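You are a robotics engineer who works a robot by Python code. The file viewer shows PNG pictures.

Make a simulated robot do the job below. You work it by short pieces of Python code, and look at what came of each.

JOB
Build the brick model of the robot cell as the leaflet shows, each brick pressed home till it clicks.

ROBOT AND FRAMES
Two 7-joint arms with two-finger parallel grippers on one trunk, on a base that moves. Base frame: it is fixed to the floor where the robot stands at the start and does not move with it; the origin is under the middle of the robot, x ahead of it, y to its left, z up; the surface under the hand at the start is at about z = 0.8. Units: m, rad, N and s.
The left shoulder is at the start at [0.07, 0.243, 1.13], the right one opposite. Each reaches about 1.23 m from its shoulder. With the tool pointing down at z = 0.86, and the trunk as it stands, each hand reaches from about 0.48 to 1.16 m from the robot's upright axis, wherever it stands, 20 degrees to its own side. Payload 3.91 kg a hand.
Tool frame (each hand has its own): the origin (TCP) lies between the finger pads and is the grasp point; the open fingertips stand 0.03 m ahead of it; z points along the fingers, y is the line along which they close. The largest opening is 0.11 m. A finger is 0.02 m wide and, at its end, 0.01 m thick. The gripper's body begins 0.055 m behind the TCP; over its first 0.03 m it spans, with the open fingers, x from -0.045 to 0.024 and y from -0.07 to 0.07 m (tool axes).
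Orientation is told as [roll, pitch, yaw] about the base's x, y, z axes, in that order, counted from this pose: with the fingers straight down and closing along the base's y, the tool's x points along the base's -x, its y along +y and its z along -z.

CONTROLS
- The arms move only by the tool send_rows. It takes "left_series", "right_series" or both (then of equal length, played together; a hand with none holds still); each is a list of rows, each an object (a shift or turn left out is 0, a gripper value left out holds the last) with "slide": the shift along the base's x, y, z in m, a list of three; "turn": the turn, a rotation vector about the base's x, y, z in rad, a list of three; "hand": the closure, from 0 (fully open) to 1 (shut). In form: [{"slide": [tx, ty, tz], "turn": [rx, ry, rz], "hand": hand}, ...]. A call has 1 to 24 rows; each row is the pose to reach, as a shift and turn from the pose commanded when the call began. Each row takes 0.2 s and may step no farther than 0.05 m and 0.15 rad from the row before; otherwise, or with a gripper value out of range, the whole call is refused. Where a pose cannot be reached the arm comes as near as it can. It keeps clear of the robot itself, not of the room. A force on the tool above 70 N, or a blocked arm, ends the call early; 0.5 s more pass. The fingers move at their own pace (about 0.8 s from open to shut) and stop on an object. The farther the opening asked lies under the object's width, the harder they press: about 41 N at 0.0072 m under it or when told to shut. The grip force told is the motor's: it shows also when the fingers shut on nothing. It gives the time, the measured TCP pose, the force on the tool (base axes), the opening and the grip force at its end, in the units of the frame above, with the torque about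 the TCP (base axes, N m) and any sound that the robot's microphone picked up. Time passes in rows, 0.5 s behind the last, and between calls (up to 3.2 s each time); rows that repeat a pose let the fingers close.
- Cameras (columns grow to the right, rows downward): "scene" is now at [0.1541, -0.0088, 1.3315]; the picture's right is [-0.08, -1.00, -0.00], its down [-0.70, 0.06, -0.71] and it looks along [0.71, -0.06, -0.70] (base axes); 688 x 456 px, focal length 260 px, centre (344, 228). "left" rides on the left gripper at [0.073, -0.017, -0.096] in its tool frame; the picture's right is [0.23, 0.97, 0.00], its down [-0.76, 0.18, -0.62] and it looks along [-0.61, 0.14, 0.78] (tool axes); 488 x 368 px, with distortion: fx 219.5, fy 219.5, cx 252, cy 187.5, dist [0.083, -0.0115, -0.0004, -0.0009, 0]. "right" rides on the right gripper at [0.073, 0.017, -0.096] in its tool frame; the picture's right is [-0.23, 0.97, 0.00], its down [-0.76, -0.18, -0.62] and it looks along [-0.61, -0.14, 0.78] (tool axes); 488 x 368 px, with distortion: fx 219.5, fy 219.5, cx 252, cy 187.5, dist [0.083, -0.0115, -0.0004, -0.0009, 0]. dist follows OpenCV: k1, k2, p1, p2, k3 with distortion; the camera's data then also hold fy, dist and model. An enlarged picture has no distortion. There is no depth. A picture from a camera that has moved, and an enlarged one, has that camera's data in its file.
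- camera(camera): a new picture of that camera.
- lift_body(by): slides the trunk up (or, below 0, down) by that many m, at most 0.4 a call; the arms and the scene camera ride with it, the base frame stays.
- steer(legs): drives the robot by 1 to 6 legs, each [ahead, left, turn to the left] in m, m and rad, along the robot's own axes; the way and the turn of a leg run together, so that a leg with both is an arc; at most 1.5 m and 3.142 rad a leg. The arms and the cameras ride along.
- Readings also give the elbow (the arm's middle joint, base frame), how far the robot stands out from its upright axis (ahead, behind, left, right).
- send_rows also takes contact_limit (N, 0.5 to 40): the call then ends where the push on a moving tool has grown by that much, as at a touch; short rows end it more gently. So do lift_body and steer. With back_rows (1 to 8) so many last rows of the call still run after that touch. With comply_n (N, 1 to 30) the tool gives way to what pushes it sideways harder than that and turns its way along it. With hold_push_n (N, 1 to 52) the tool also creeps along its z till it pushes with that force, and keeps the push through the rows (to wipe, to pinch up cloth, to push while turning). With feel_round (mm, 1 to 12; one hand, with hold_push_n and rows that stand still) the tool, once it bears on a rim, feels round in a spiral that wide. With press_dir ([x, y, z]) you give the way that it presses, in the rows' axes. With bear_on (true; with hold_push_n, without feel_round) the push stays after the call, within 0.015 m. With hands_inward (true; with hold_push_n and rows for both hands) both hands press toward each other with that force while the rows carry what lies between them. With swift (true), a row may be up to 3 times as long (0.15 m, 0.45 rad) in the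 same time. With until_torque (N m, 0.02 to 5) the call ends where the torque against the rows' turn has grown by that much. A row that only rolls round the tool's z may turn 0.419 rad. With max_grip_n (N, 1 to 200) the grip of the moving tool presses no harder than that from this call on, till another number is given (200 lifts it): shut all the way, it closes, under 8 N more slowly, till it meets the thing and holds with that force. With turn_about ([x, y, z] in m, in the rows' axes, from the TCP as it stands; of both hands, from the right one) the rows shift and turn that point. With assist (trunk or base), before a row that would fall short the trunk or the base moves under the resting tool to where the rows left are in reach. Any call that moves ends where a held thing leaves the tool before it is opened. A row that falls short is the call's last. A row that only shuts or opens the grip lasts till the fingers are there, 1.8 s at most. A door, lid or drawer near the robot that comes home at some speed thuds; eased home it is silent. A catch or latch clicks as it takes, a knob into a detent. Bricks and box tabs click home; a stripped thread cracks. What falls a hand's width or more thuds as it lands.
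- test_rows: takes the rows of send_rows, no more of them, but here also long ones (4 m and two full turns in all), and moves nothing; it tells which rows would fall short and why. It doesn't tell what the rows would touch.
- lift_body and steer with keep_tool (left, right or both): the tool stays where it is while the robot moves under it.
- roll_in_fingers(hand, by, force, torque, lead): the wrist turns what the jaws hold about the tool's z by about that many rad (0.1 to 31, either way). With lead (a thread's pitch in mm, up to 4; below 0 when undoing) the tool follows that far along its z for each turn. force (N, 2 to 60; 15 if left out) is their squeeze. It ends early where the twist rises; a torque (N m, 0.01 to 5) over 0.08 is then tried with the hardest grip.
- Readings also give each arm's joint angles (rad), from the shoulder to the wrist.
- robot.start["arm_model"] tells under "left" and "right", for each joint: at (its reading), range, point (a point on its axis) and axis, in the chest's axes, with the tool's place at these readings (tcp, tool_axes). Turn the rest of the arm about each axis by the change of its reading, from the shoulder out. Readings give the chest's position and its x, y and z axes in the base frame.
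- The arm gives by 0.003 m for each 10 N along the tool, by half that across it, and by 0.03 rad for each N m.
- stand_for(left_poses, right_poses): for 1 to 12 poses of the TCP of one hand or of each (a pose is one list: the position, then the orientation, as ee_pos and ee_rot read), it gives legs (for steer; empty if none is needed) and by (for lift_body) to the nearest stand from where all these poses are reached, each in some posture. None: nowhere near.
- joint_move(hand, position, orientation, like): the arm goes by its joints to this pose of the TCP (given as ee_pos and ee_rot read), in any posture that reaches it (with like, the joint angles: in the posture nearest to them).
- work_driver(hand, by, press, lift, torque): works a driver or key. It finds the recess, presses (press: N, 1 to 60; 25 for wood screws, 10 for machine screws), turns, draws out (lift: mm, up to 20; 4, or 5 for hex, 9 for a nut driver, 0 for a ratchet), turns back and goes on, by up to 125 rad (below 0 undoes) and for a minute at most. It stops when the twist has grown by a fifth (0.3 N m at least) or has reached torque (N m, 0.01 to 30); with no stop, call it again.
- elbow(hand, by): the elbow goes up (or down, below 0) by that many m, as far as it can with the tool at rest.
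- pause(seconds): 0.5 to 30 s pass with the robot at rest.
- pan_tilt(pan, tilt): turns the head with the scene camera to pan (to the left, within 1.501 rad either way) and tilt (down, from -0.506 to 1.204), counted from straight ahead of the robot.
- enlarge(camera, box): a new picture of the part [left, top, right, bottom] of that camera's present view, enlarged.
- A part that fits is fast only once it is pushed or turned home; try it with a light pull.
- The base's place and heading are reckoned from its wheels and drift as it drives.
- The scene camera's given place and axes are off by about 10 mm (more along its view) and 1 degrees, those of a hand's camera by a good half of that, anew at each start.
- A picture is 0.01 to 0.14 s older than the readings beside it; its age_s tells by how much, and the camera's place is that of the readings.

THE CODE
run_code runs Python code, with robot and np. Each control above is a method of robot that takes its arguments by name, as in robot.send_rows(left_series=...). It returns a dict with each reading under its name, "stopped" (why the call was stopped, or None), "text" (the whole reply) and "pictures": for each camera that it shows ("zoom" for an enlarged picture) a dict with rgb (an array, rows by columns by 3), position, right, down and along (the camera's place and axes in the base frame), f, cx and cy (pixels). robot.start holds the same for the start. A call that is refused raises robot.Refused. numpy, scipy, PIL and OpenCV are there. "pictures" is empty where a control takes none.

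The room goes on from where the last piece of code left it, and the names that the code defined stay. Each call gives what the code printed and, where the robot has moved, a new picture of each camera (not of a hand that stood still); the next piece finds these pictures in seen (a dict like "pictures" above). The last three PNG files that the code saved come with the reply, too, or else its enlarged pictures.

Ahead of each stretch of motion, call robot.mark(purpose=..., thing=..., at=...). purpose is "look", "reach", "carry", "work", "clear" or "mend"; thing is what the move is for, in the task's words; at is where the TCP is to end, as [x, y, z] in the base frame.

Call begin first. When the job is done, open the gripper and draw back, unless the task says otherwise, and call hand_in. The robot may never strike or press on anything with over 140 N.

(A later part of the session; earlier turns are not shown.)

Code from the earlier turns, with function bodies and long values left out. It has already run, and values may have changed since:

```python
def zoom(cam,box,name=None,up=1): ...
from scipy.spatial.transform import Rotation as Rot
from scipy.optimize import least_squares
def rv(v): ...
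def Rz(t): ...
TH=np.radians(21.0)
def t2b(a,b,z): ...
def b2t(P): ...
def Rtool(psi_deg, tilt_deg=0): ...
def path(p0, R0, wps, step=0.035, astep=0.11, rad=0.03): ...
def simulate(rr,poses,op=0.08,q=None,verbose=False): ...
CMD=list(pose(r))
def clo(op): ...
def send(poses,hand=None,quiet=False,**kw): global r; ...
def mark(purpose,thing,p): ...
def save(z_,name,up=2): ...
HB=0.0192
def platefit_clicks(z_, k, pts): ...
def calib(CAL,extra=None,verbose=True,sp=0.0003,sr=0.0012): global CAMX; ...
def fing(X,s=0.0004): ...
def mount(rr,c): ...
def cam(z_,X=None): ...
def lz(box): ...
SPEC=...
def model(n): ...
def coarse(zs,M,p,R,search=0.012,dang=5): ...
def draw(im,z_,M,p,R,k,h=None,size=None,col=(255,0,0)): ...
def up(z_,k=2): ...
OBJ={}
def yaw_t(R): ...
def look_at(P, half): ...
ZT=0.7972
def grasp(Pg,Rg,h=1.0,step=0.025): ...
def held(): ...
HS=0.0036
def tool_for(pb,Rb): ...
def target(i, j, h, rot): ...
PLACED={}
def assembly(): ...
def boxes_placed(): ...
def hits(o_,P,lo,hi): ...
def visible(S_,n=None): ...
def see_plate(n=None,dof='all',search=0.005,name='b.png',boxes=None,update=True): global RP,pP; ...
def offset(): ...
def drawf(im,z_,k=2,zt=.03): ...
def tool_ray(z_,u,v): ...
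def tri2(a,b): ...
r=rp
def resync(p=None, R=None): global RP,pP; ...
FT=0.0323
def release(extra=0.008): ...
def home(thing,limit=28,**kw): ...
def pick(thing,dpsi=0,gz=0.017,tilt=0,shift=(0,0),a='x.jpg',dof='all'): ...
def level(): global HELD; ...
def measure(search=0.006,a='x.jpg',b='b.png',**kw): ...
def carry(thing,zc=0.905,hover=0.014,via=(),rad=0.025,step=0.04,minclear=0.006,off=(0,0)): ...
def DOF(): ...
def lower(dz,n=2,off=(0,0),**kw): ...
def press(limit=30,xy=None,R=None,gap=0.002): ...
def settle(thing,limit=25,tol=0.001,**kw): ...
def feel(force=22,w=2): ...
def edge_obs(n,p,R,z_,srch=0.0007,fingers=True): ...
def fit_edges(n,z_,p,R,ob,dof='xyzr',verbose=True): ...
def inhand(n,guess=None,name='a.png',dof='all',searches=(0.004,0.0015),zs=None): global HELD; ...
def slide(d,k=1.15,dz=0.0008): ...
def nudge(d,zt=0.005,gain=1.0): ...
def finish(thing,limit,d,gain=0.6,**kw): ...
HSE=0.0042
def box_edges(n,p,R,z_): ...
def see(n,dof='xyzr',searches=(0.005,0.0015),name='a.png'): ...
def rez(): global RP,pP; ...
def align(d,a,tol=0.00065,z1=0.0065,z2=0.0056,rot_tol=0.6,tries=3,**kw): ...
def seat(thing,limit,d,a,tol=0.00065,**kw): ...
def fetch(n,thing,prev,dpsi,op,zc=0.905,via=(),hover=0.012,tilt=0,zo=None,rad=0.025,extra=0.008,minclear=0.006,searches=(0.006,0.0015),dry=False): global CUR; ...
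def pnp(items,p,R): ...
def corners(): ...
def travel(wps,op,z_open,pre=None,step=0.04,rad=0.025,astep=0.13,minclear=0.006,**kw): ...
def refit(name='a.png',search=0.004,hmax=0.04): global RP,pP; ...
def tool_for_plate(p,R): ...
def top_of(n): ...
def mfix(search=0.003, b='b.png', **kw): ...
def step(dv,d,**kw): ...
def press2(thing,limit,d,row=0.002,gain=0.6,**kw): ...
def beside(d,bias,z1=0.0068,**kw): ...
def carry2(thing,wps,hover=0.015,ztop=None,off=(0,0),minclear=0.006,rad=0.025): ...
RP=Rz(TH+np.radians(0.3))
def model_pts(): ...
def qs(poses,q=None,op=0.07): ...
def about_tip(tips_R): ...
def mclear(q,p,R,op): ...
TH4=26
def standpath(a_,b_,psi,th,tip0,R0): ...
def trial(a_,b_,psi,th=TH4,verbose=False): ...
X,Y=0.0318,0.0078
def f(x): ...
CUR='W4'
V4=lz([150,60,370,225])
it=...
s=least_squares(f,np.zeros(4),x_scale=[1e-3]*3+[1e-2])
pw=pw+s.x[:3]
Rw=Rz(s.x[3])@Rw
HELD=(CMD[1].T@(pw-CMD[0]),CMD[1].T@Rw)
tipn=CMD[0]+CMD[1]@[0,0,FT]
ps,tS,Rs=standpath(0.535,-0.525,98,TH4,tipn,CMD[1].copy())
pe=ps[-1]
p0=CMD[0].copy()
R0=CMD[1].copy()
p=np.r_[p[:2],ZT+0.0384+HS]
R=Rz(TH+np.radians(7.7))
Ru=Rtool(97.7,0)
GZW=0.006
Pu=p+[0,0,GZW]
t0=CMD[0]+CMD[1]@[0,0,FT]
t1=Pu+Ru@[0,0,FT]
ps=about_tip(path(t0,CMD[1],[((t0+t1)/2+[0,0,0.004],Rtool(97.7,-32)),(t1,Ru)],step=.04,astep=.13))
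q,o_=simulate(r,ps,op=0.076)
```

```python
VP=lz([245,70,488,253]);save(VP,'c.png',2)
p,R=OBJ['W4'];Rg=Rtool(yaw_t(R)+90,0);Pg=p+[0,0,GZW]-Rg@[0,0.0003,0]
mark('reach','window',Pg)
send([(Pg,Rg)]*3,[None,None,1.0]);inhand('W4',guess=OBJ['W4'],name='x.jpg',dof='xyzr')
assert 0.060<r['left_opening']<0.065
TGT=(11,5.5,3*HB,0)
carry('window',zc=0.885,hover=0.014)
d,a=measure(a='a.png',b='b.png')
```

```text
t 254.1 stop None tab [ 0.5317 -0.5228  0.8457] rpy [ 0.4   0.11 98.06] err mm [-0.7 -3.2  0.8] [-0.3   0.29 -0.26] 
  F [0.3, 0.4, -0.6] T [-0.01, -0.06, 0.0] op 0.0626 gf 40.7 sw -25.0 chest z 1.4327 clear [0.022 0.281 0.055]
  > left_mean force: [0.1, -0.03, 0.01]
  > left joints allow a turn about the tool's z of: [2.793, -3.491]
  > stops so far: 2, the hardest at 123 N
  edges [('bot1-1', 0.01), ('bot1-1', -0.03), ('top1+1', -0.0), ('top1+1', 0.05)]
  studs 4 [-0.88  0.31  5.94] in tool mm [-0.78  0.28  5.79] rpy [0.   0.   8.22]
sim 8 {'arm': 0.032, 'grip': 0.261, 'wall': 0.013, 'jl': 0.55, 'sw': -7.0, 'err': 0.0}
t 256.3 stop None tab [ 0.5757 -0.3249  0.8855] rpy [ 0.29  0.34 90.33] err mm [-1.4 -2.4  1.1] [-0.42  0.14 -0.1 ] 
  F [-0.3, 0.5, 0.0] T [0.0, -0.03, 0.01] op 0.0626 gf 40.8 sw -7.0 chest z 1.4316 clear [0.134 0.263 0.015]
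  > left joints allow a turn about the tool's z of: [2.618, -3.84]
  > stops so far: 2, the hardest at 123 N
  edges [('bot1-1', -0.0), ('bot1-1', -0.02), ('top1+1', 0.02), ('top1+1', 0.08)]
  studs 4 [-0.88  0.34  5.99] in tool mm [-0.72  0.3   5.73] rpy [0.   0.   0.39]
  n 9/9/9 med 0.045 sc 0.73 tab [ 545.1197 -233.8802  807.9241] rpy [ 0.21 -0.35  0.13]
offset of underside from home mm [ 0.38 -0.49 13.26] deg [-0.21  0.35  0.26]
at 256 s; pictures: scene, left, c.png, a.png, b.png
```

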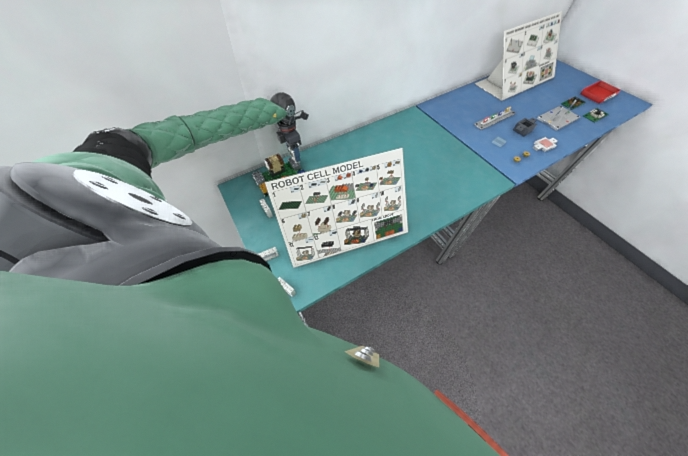

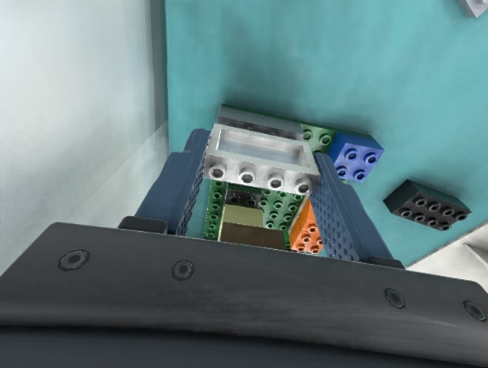

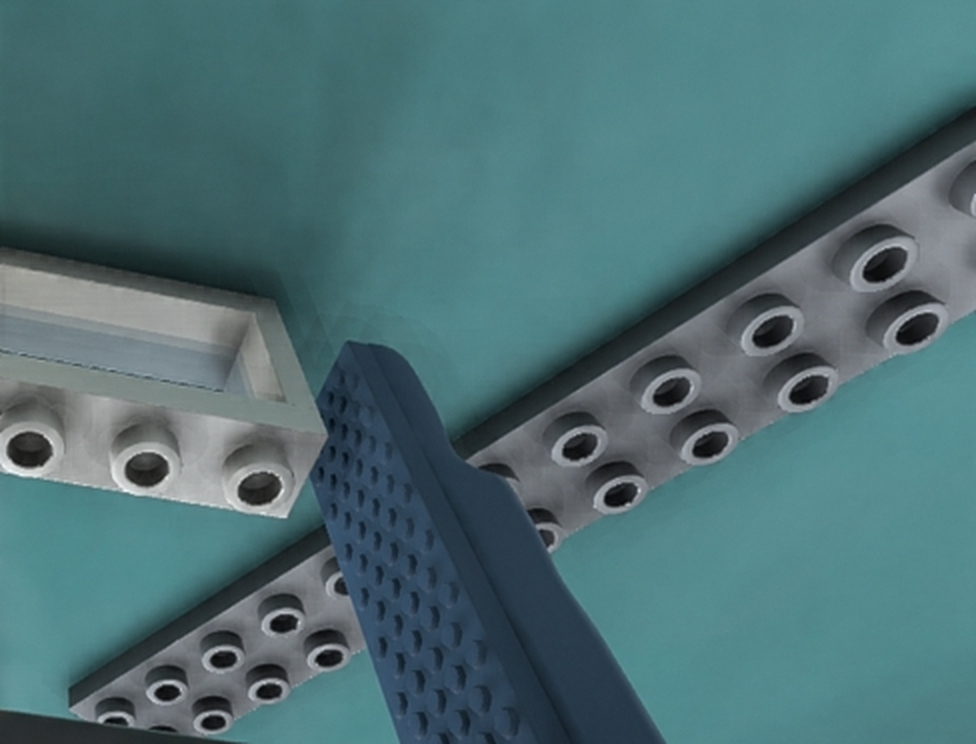

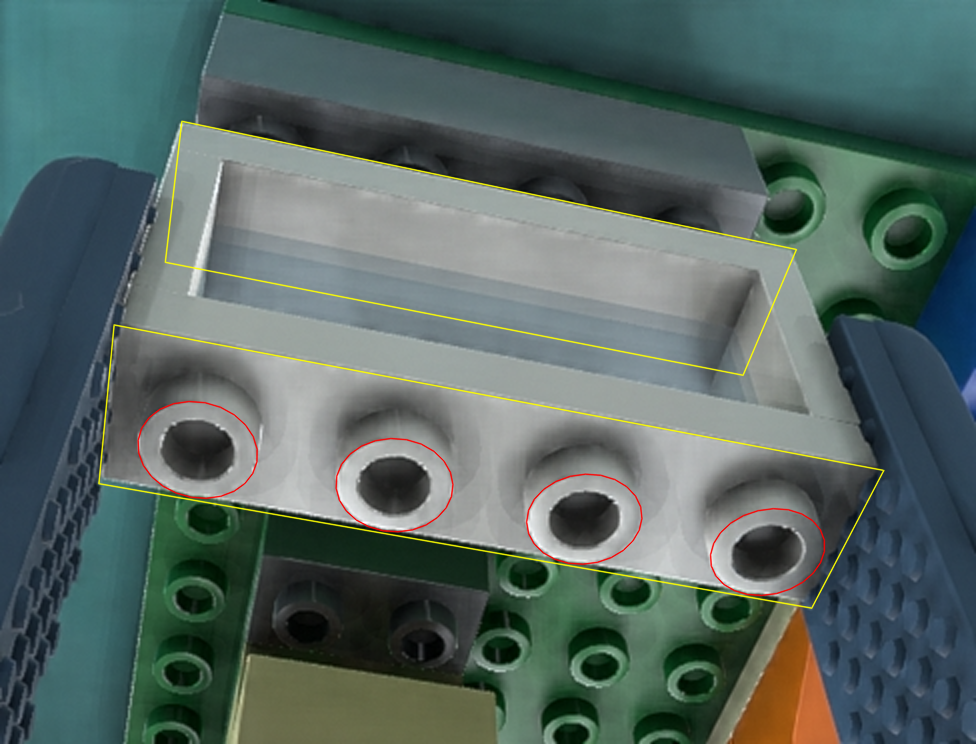

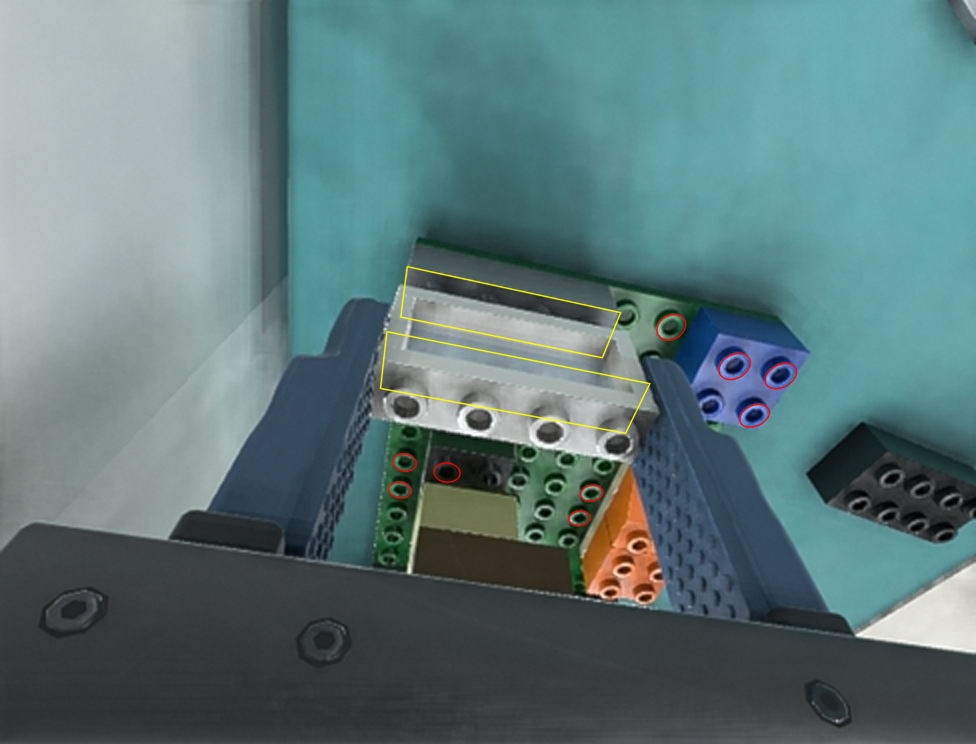

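```python
BW=[[190,135,350,255],[280,105,420,210]]
d,a=measure(0.003,a='a.png',b='b.png',boxes=BW)
```

```text
edges [('bot1-1', -0.0), ('bot1-1', -0.02), ('top1+1', 0.02), ('top1+1', 0.08)]
  studs 4 [-0.87  0.34  5.99] in tool mm [-0.71  0.3   5.72] rpy [0.   0.   0.42]
  n 22/22/22 med 0.044 sc 0.74 tab [ 545.0765 -233.8547  808.0438] rpy [ 0.28 -0.15  0.22]
offset of underside from home mm [ 0.19 -0.54 13.37] deg [-0.28  0.15  0.2 ]
at 256 s; pictures: a.png, b.png
```

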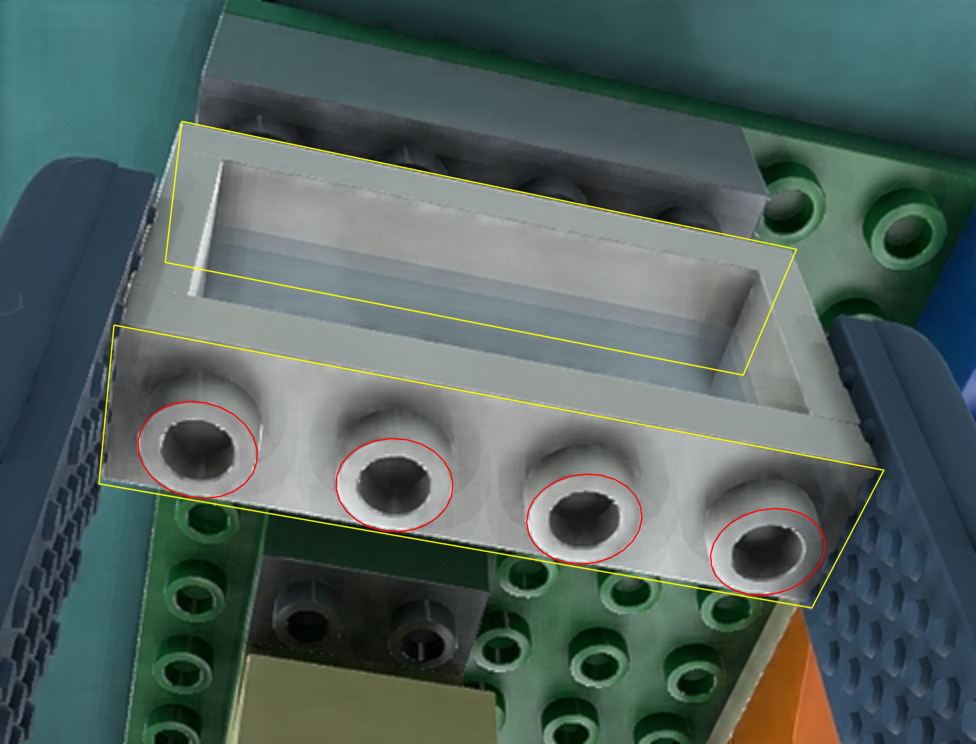

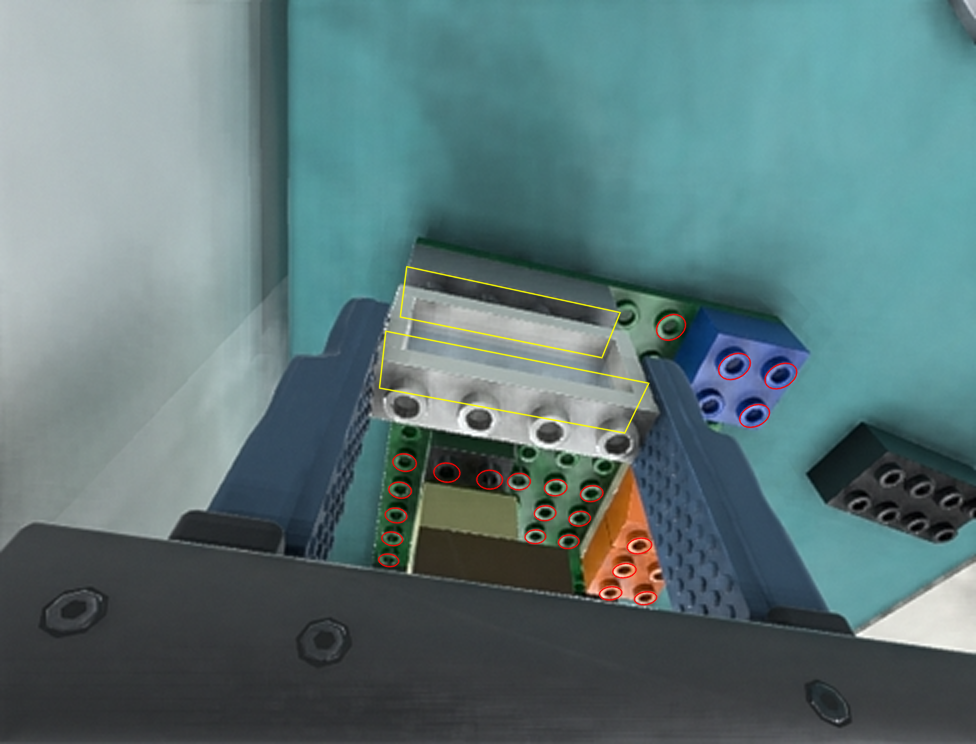

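```python
def press2(thing,limit,d,row=0.003,gain=0.6,**kw):
    p0=CMD[0].copy();R=CMD[1].copy();xy=(p0-RP@np.r_[d[:2]*gain,0])[:2]
    mark('work',thing,np.r_[xy,p0[2]-d[2]])
    D=max(0,d[2])+limit*0.0005+0.005;n=min(24,int(np.ceil(D/row)))
    send([(np.r_[xy,p0[2]-D*k/n],R) for k in range(1,n+1)],contact_limit=limit)
    if r['stopped']: CMD[0]=np.r_[xy,r['left_ee_pos'][2]-0.0005]
    else: print('NO STOP, still loaded');return d,None
    d,a=mfix(0.005,**kw)
    if 'click' in r['text']: PLACED[CUR]=TGT; rez(); print('HOME',CUR)
    return d,a
def seat2(thing,limit,d,tol=0.0006,row=0.003,**kw):
    assert np.hypot(*d[:2])<0.006 and d[2]>0.006
    dv=np.r_[-d[:2]*0.9,0.0066-d[2]];p1=CMD[0]+RP@dv;R=CMD[1].copy();d0=d
    send([(p1+[0,0,-dv[2]*.3],R),(p1,R)],quiet=True)
    d,a=mfix(0.004,**kw);print('   asked',(dv*1e3).round(2),'got',((d-d0)*1e3).round(2))
    for k in range(2):
        if r['stopped'] or np.hypot(*d[:2])<=tol: break
        d,a=step(np.r_[-d[:2]*0.9,min(0,0.0058-d[2]) if d[2]>0.0052 else 0.0058-d[2]],d,**kw)
    if np.hypot(*d[:2])>tol*1.2 or r['stopped']: print('NOT ALIGNED');return d,a
    return press2(thing,limit,d,row=row,**kw)
d,a=seat2('window',20,d,boxes=BW)
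```

```text
studs moved in hand [-0.02 -0.03  0.  ] -0.02
  n 18/18/18 med 0.057 sc 0.75 tab [ 545.3059 -234.4578  806.9172] rpy [ 0.24 -0.22  0.23]
offset of underside from home mm [-0.19  0.53  7.63] deg [-0.24  0.22  0.19]
   asked [-0.17  0.49 -6.77] got [-0.38  1.08 -5.74]
t 259.0 stop stopped in row 8 (left hand): the force on the tool changed by as much as was asked; the commanded pose now lies on the row's line, as far along as the tool got tab [ 0.5769 -0.3261  0.8711] rpy [ 0.29  0.23 90.33] err mm [ 0.3 -3.3 16.1] [-0.32  0.18 -0.1 ] 
  F [0.3, -1.2, 3.9] T [-0.03, 0.06, 0.06] op 0.0626 gf 40.7 sw -7.0 chest z 1.4314 clear [0.129 0.269 0.013]
  > left joints allow a turn about the tool's z of: [2.618, -3.84]
  > heard: click
  > stops so far: 2, the hardest at 123 N
  > stopped in row 8 (left hand): the force on the tool changed by as much as was asked; the commanded pose now lies on the row's line, as far along as the tool got
  studs moved in hand [-0.01 -0.02  0.  ] -0.03
  n 22/22/22 med 0.068 sc 0.75 tab [ 545.4537 -234.2008  807.5688] rpy [ 0.19 -0.29  0.17]
offset of underside from home mm [-0.15 -0.06 -0.16] deg [-0.19  0.29  0.25]
HOME W4
at 259 s; pictures: scene, left, a.png, b.png
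```

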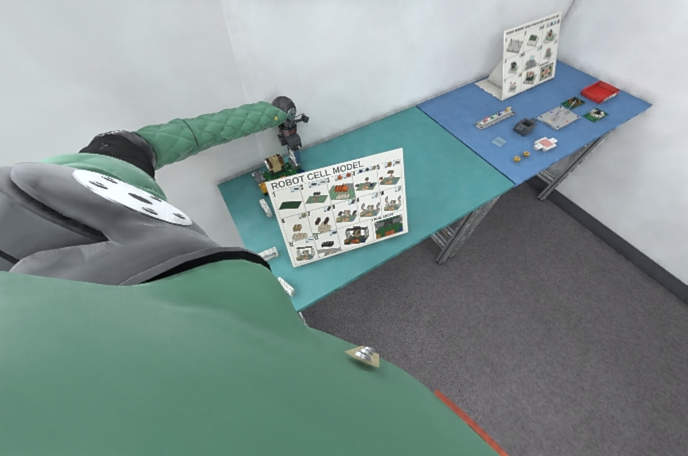

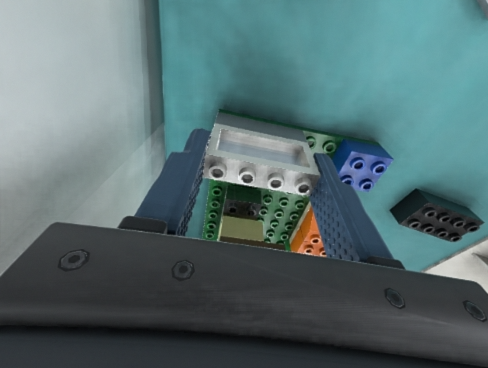

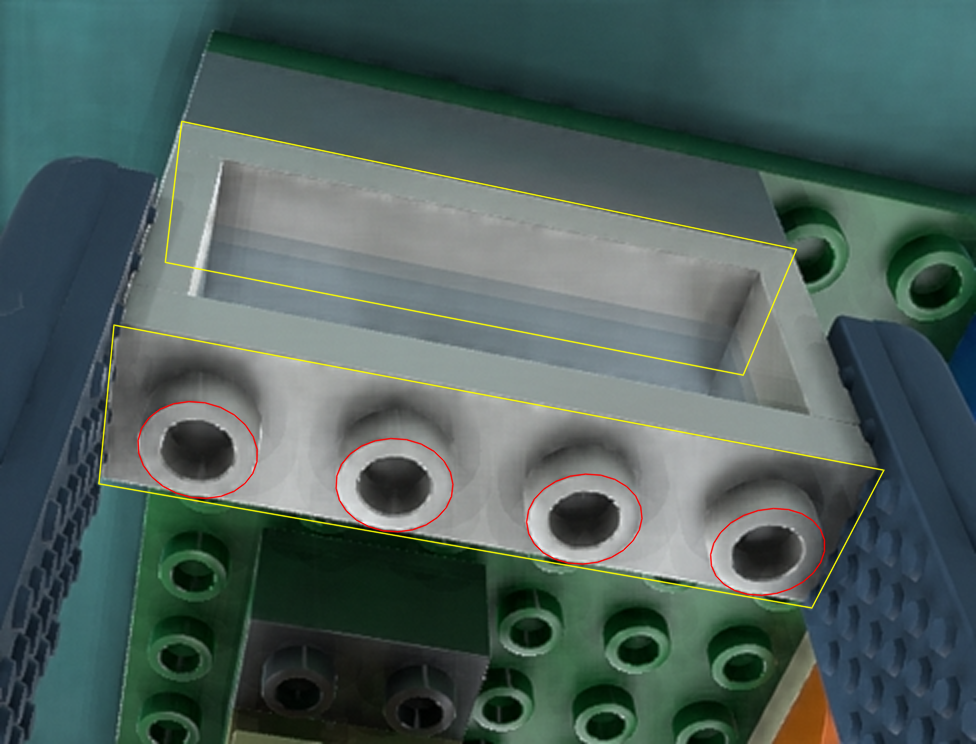

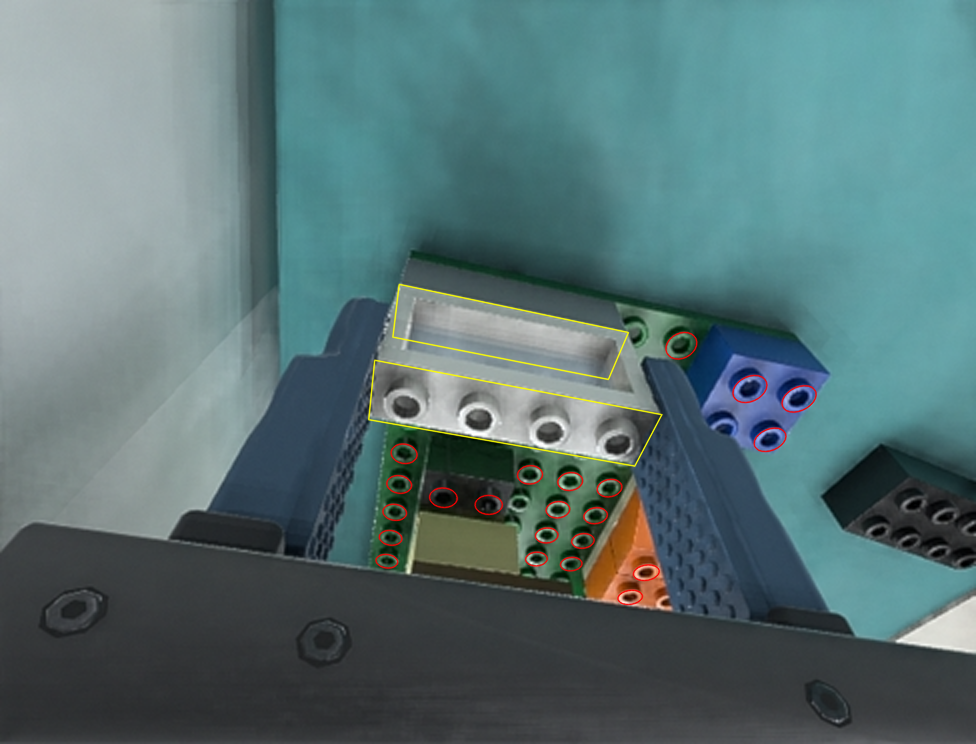

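```python
print(b2t(OBJ['W1'][0]),yaw_t(OBJ['W1'][1]))
fetch('W1','window','window',90,0.076,zc=0.935,zo=0.90,hover=0.010,extra=0.012,searches=(0.007,0.0015))
```

```text
[ 0.4131 -0.1214  0.8392] 2.0479336206107486
sim 10 {'arm': 0.063, 'grip': 0.075, 'wall': 0.013, 'jl': 0.51, 'sw': 32.0, 'err': 0.0}
t 263.1 stop None tab [ 0.4117 -0.1246  0.8802] rpy [ 0.57  0.17 91.99] err mm [-0.2 -3.5 -1.3] [-0.38  0.46 -0.06] 
  F [-1.0, 0.2, 0.4] T [-0.02, 0.0, 0.01] op 0.0766 gf 0.0 sw 31.0 chest z 1.432 clear [0.064 0.092 0.15 ]
  > left joints allow a turn about the tool's z of: [2.967, -2.793]
  > stops so far: 2, the hardest at 123 N
  n 4/4/4 med 0.008 sc 0.79 tab [ 412.0877 -120.0934  840.9194] rpy [0.   0.   2.63]
  edges [('top0-1', 0.02), ('top0-1', -0.03), ('top0+1', -0.04), ('top0+1', -0.04), ('bot1-1', 0.1), ('bot1-1', 0.04), ('top1+1', -0.01), ('top1+1', 0.03)]
  -> W1 [ 412.2154 -120.1487  841.2102] 2.67
at 263 s; pictures: scene, left, a.png
```

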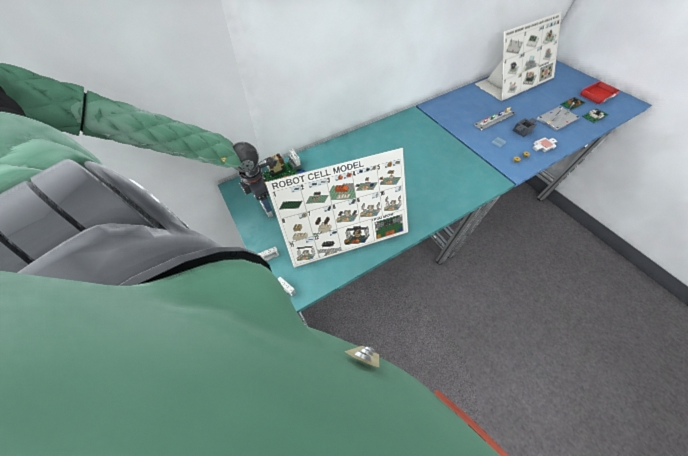

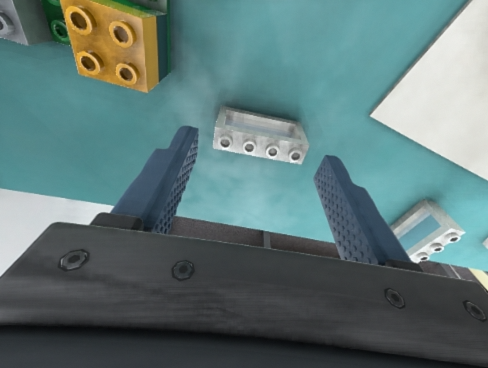

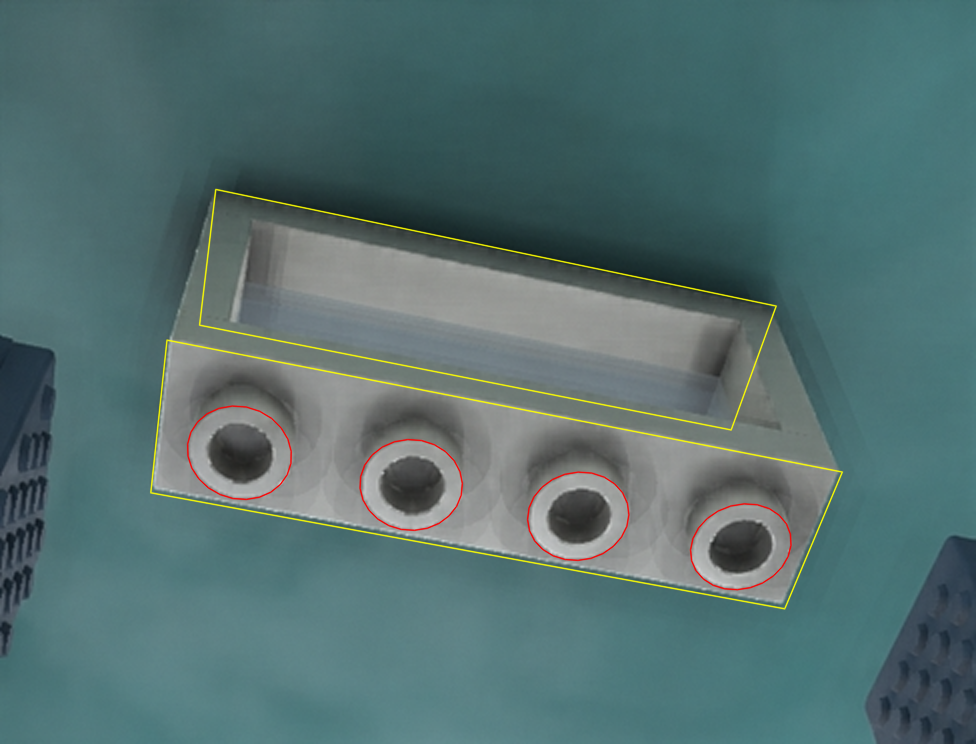

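```python
pick('window',90,gz=GZW,a='x.jpg',dof='xyzr')
assert 0.060<r['left_opening']<0.065
TGT=(0,5.5,3*HB,0)
carry('window',zc=0.915,hover=0.014)
BL=[[150,0,330,135],[280,20,440,140],[130,60,260,160]]
d,a=measure(a='a.png',b='b.png',boxes=BL)
```

```text
t 265.8 stop None tab [ 0.4105 -0.1216  0.847 ] rpy [ 0.69  0.23 92.39] err mm [-1.4 -2.1 -0.2] [-0.48  0.54 -0.29] 
  F [0.5, -0.1, 1.1] T [-0.03, -0.01, -0.01] op 0.0626 gf 40.6 sw 30.0 chest z 1.432 clear [0.068 0.107 0.153]
  > left_mean force: [-0.02, 0.09, -0.09]
  > left joints allow a turn about the tool's z of: [2.967, -2.793]
  > stops so far: 2, the hardest at 123 N
  edges [('bot1-1', 0.01), ('bot1-1', 0.01), ('top1+1', 0.04), ('top1+1', 0.04)]
  studs 4 [0.29 0.38 6.54] in tool mm [0.22 0.39 6.52] rpy [0.   0.   2.76]
sim 8 {'arm': 0.064, 'grip': 0.083, 'wall': 0.013, 'jl': 0.53, 'sw': 21.0, 'err': 0.0}
t 267.9 stop None tab [ 0.5756 -0.1494  0.8867] rpy [ 0.34  0.23 90.04] err mm [-0.6 -4.   1.6] [-0.34  0.24 -0.04] 
  F [0.4, 0.2, 0.0] T [0.04, 0.01, 0.02] op 0.0626 gf 41.2 sw 21.0 chest z 1.4326 clear [0.192 0.236 0.015]
  > left joints allow a turn about the tool's z of: [2.618, -3.316]
  > stops so far: 2, the hardest at 123 N
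  edges [('bot1-1', 0.03), ('bot1-1', -0.0), ('top1+1', 0.03), ('top1+1', 0.08)]
  studs 4 [0.41 0.37 6.43] in tool mm [0.31 0.38 6.41] rpy [0.   0.   0.07]
  n 16/19/19 med 0.107 sc 0.61 tab [ 545.5981 -234.4898  806.8279] rpy [ 0.46 -0.32  0.08]
offset of underside from home mm [-0.11  0.48 13.39] deg [-0.46  0.32 -0.01]
at 268 s; pictures: scene, left, a.png, b.png
```

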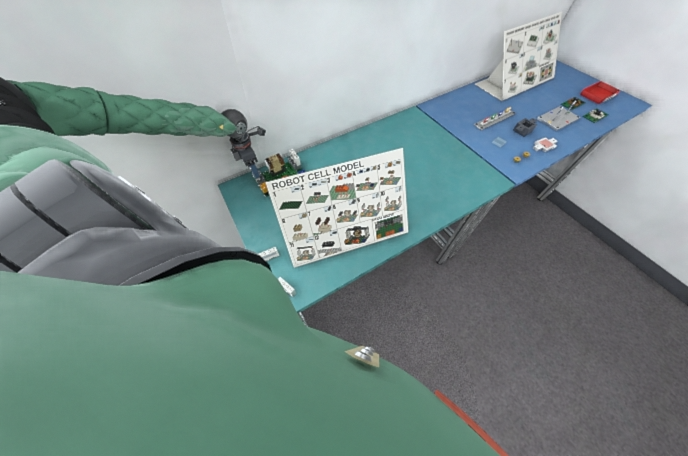

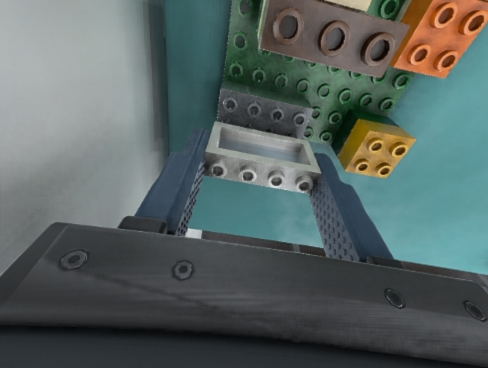

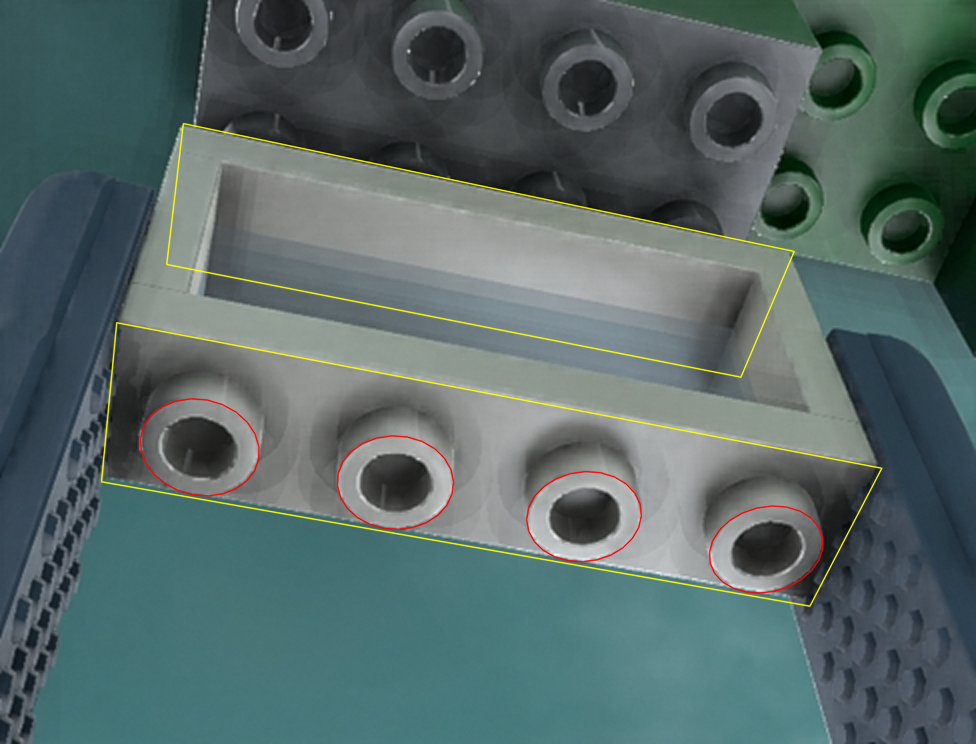

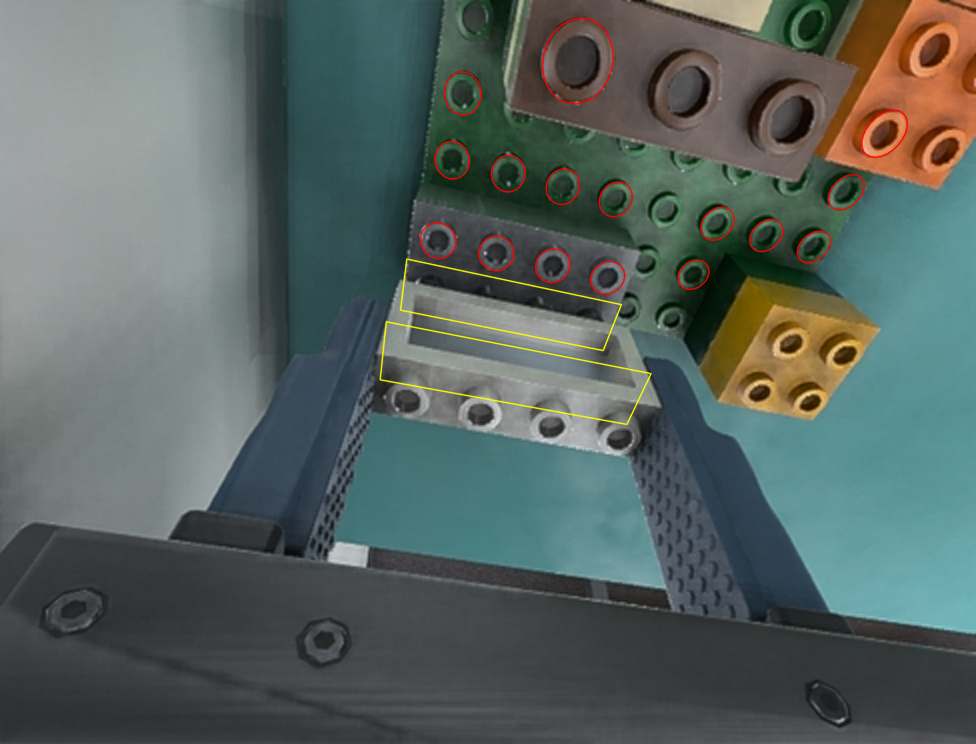

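```python
BL=[[190,10,350,135],[290,70,450,215]]
d,a=seat2('window',20,d,boxes=BL)
```

```text
studs moved in hand [ 0.03 -0.1   0.  ] 0.02
  n 21/21/21 med 0.040 sc 0.65 tab [ 545.6918 -234.8542  806.7888] rpy [ 0.45 -0.2   0.  ]
offset of underside from home mm [-0.27  0.45  6.72] deg [-0.45  0.2   0.07]
   asked [ 0.1  -0.43 -6.79] got [-0.16 -0.03 -6.67]
t 270.7 stop stopped in row 7 (left hand): the force on the tool changed by as much as was asked; the commanded pose now lies on the row's line, as far along as the tool got tab [ 0.5771 -0.1513  0.8724] rpy [ 0.4   0.29 89.98] err mm [ 1.  -4.7 15.8] [-0.41  0.27 -0.1 ] 
  F [0.0, -1.3, 4.2] T [0.04, 0.09, -0.01] op 0.0626 gf 41.0 sw 20.0 chest z 1.4327 clear [0.189 0.242 0.013]
  > left joints allow a turn about the tool's z of: [2.618, -3.316]
  > heard: click
  > stops so far: 2, the hardest at 123 N
  > stopped in row 7 (left hand): the force on the tool changed by as much as was asked; the commanded pose now lies on the row's line, as far along as the tool got
  studs moved in hand [ 0.03 -0.08  0.  ] -0.03
  n 21/21/21 med 0.067 sc 0.67 tab [ 545.7174 -234.7387  807.5539] rpy [ 0.39 -0.28 -0.15]
offset of underside from home mm [-0.37  0.08 -0.43] deg [-0.39  0.29  0.22]
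HOME W1
at 271 s; pictures: scene, left, a.png, b.png
```

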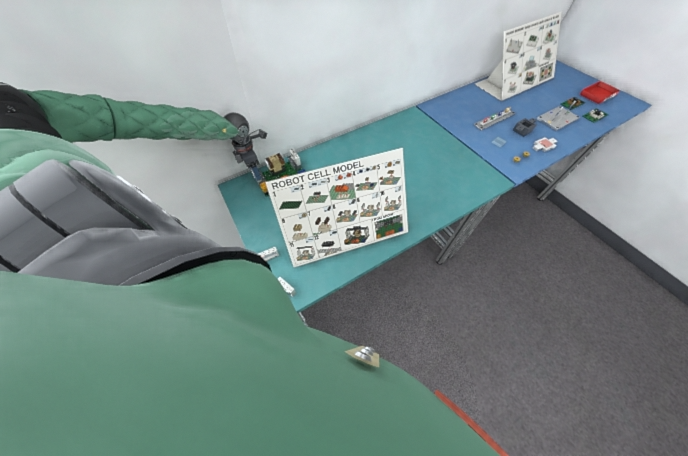

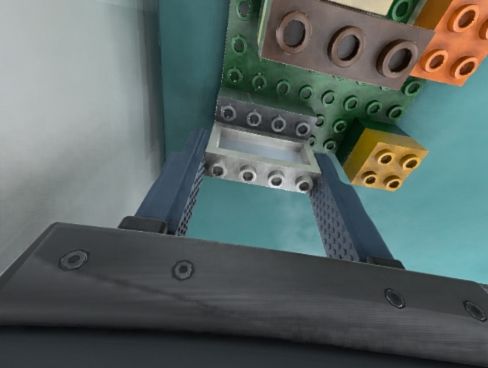

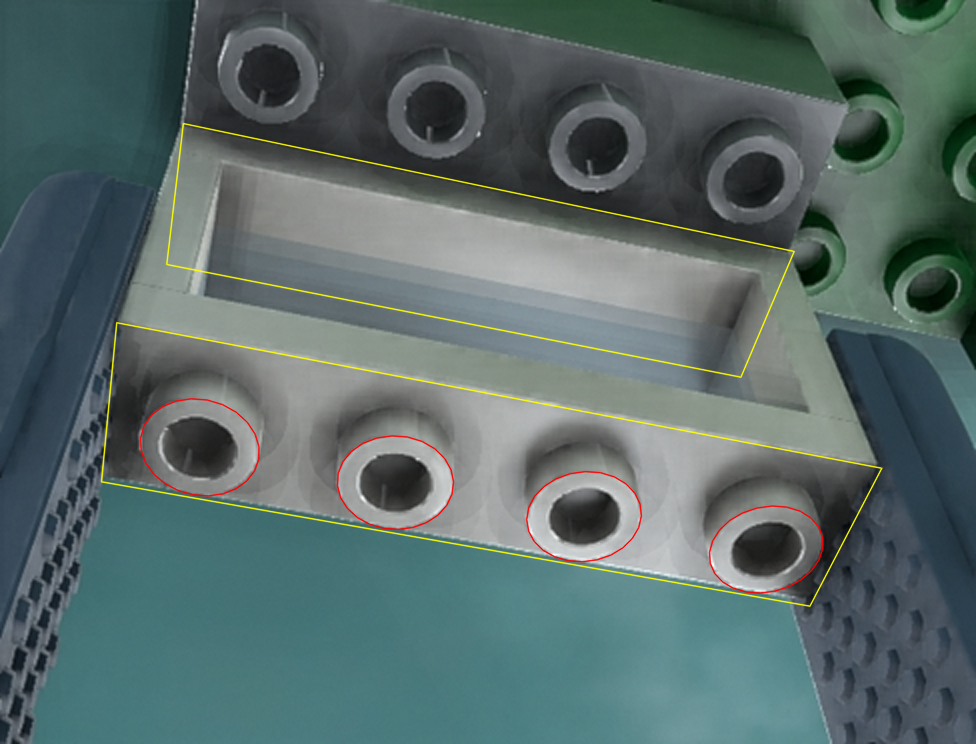

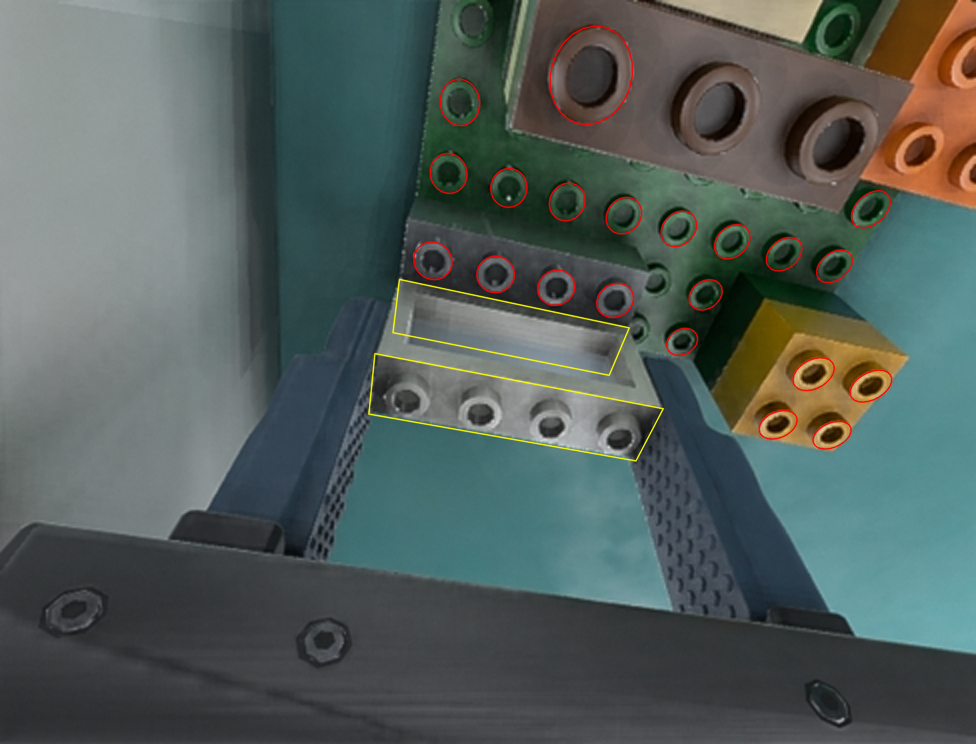

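```python
print(b2t(OBJ['W2'][0]),yaw_t(OBJ['W2'][1]),b2t(OBJ['W3'][0]),yaw_t(OBJ['W3'][1]))
for dpsi,via in((-90,[(t2b(0.50,-0.10,0.92),Rtool(65,0)),(t2b(0.36,-0.035,0.91),Rtool(10,0))]),(90,[(t2b(0.50,-0.10,0.92),Rtool(105,0)),(t2b(0.36,-0.035,0.91),Rtool(155,0))])):
    print(dpsi);fetch('W2','window','window',dpsi,0.074,zc=0.90,via=via,hover=0.010,dry=True)
z=zoom('scene',[245,225,325,305],'a.png',1.5)
```

```text
[ 0.2261 -0.0557  0.8402] 84.5017068345685 [ 0.0912 -0.06    0.8392] 16.8
-90
[ 0.5764 -0.1456  0.8941] [ 0.194  0.234  0.014  0.909 21.674  0.   ]
[ 0.5551 -0.1329  0.9098] [ 0.188  0.207  0.031  0.829 26.389  0.   ]
[ 0.5321 -0.1192  0.9141] [ 0.179  0.181  0.049  0.762 30.746  0.   ]
[ 0.5093 -0.1056  0.9182] [ 0.163  0.159  0.069  0.697 34.789  0.   ]
[ 0.4887 -0.0947  0.9192] [ 0.146  0.145  0.088  0.645 37.752  0.   ]
[ 0.4698 -0.086   0.9178] [ 0.13   0.118  0.106  0.602 39.947  0.   ]
[ 0.451  -0.0773  0.9165] [ 0.116  0.089  0.125  0.561 42.013  0.   ]
[ 0.4322 -0.0685  0.9152] [ 0.103  0.067  0.145  0.52  43.975  0.   ]
[ 0.4133 -0.0598  0.9138] [ 0.091  0.054  0.153  0.481 45.849  0.   ]
[ 0.3945 -0.051   0.9125] [ 0.082  0.04   0.153  0.443 47.649  0.   ]
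[ 0.3757 -0.0423  0.9111] [ 0.075  0.033  0.153  0.406 49.385  0.   ]
[ 0.3478 -0.0375  0.9092] [ 0.063  0.04   0.153  0.355 50.145  0.   ]
[ 0.3085 -0.043   0.9067] [ 0.045  0.037  0.151  0.292 48.189  0.   ]
[ 0.2693 -0.049   0.9042] [ 0.041  0.023  0.15   0.234 45.471  0.   ]
[ 0.2313 -0.0549  0.8967] [ 0.047  0.014  0.149  0.189 41.814  0.   ]
[ 0.2261 -0.0557  0.8815] [ 0.043  0.012  0.15   0.206 40.499  0.   ]
[ 0.2261 -0.0557  0.8685] [ 0.039  0.011  0.151  0.227 39.819  0.   ]
[ 0.2261 -0.0557  0.8555] [ 0.035  0.011  0.153  0.248 39.144  0.   ]
90
[ 0.5764 -0.1456  0.8929] [ 0.193  0.234  0.014  0.911 21.61   0.   ]
[ 0.5498 -0.1298  0.9108] [ 0.185  0.204  0.039  0.813 27.383  0.   ]
[ 0.5178 -0.1107  0.9167] [ 0.17   0.173  0.069  0.72  33.316  0.   ]
[ 0.4901 -0.0954  0.9192] [ 0.146  0.148  0.09   0.647 37.537  0.   ]
[ 0.4702 -0.0862  0.9179] [ 0.129  0.131  0.101  0.601 39.77   0.   ]
[ 0.4505 -0.077   0.9165] [ 0.114  0.116  0.113  0.557 41.771  0.   ]
[ 0.4309 -0.0679  0.9151] [ 0.1    0.103  0.126  0.514 43.585  0.   ]
[ 0.4112 -0.0588  0.9137] [ 0.088  0.092  0.14   0.473 45.221  0.   ]
[ 0.3915 -0.0496  0.9122] [ 0.078  0.082  0.154  0.433 46.693  0.   ]
[ 0.3717 -0.0405  0.9108] [ 0.071  0.075  0.155  0.394 48.014  0.   ]
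[ 0.341  -0.0381  0.9088] [ 0.058  0.06   0.155  0.34  47.822  0.   ]
[ 0.3038 -0.0437  0.9064] [ 0.043  0.04   0.154  0.281 45.757  0.   ]
[ 0.2665 -0.0494  0.9041] [ 0.04   0.026  0.153  0.226 43.266  0.   ]
[ 0.2305 -0.055   0.8964] [ 0.047  0.014  0.152  0.186 40.227  0.   ]
[ 0.2261 -0.0557  0.8815] [ 0.043  0.012  0.152  0.203 39.421  0.   ]
[ 0.2261 -0.0557  0.8685] [ 0.039  0.011  0.152  0.224 39.047  0.   ]
[ 0.2261 -0.0557  0.8555] [ 0.034  0.01   0.153  0.245 38.674  0.   ]
at 271 s; pictures: a.png
```

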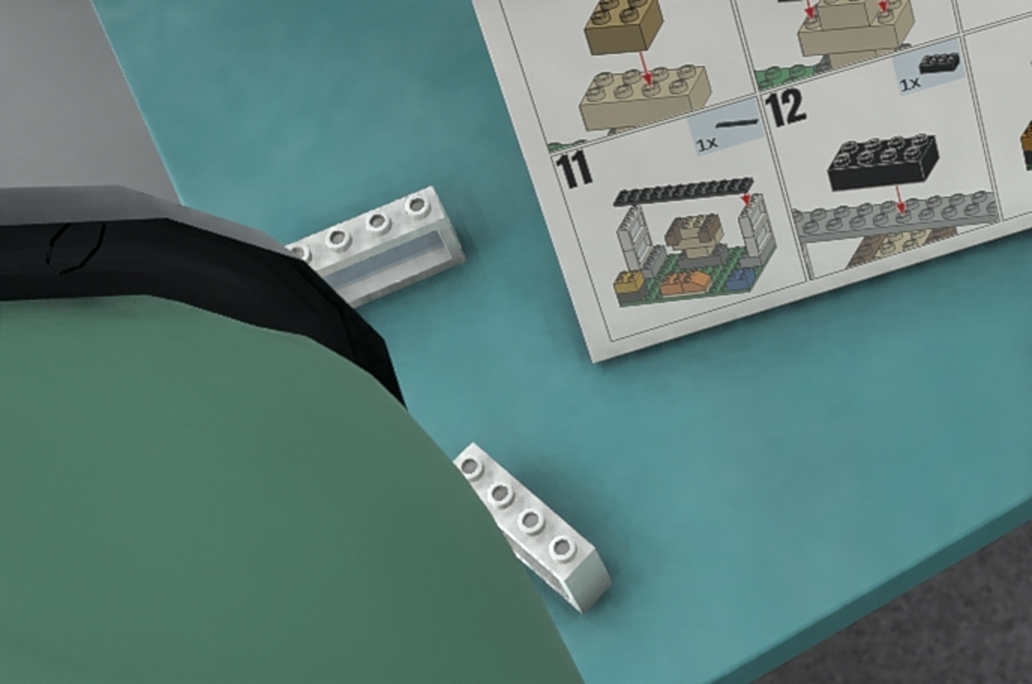

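```python
def fetch2(n,thing,prev,dpsi,op,wps,hover=0.010,tilt=0,zo=None,extra=0.008,minclear=0.006,searches=(0.007,0.0015),dry=False,rad=0.025,up_=0.02,meas=True):
    global CUR
    p,R=OBJ[n];p=np.r_[p[:2],ZT+SPEC[n][2]+HS]
    Rg=Rtool(yaw_t(R)+dpsi,tilt);Ph=p+[0,0,hover]-Rg@[0,0,FT]
    zt=top_of(CUR)
    W=lambda:[(np.r_[CMD[0][:2],zt+FT+0.028],CMD[1])]+[(p_,Rg if R_ is None else R_) for p_,R_ in wps]+[(Ph+[0,0,up_],Rg),(Ph,Rg)]
    pp=path(*CMD,W(),step=.04,astep=.13,rad=rad);pp+=path(*pp[-1],[(Ph-[0,0,hover+.026],Rg)])
    if dry: qs(pp,op=op);print(simulate(r,pp,op=op));return
    q,o_=simulate(r,pp,op=max(op,r['left_opening']+extra))
    assert min(o_['arm'],o_['grip'],o_['wall'])>=minclear,o_
    mark('clear',prev,CMD[0]+[0,0,.04])
    ps,hs=release(extra); send(ps,hs,quiet=True)
    assert not r['stopped']
    CUR=n;OBJ[n][0]=p
    mark('reach',thing,Ph-[0,0,hover+.02])
    travel(W(),op,zt+FT+0.003 if zo is None else zo,rad=rad,minclear=minclear-.002)
    if meas: see(n,searches=searches)
fetch2('W2','window','window',90,0.074,[(t2b(0.50,-0.10,0.922),Rtool(112,0)),(t2b(0.34,-0.035,0.908),Rtool(160,0))],extra=0.0105)
z=zoom('scene',[225,175,325,275],'b.png',1.5)
```

```text
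sim 15 {'arm': 0.042, 'grip': 0.012, 'wall': 0.013, 'jl': 0.19, 'sw': 39.0, 'err': 0.0}
t 275.1 stop None tab [ 0.2245 -0.0567  0.88  ] rpy [  0.23   0.23 174.5 ] err mm [-1.1 -1.5 -1.5] [-0.16 -0.28  0.  ] 
  F [0.0, 0.0, -0.5] T [0.0, -0.02, 0.01] op 0.0746 gf 0.3 sw 39.0 chest z 1.4329 clear [0.045 0.011 0.153]
  > left joints allow a turn about the tool's z of: [5.061, -0.873]
  > stops so far: 2, the hardest at 123 N
  n 4/4/4 med 0.041 sc 0.69 tab [224.6765 -51.4252 840.5552] rpy [ 0.    0.   84.67]
  edges [('top0-1', 0.01), ('top0-1', 0.01), ('top0+1', -0.01), ('top0+1', -0.01), ('bot1-1', 0.13), ('bot1-1', 0.09), ('top1+1', 0.0), ('top1+1', 0.0)]
  -> W2 [224.5055 -51.424  840.4812] 84.78
at 275 s; pictures: scene, left, a.png, b.png
```

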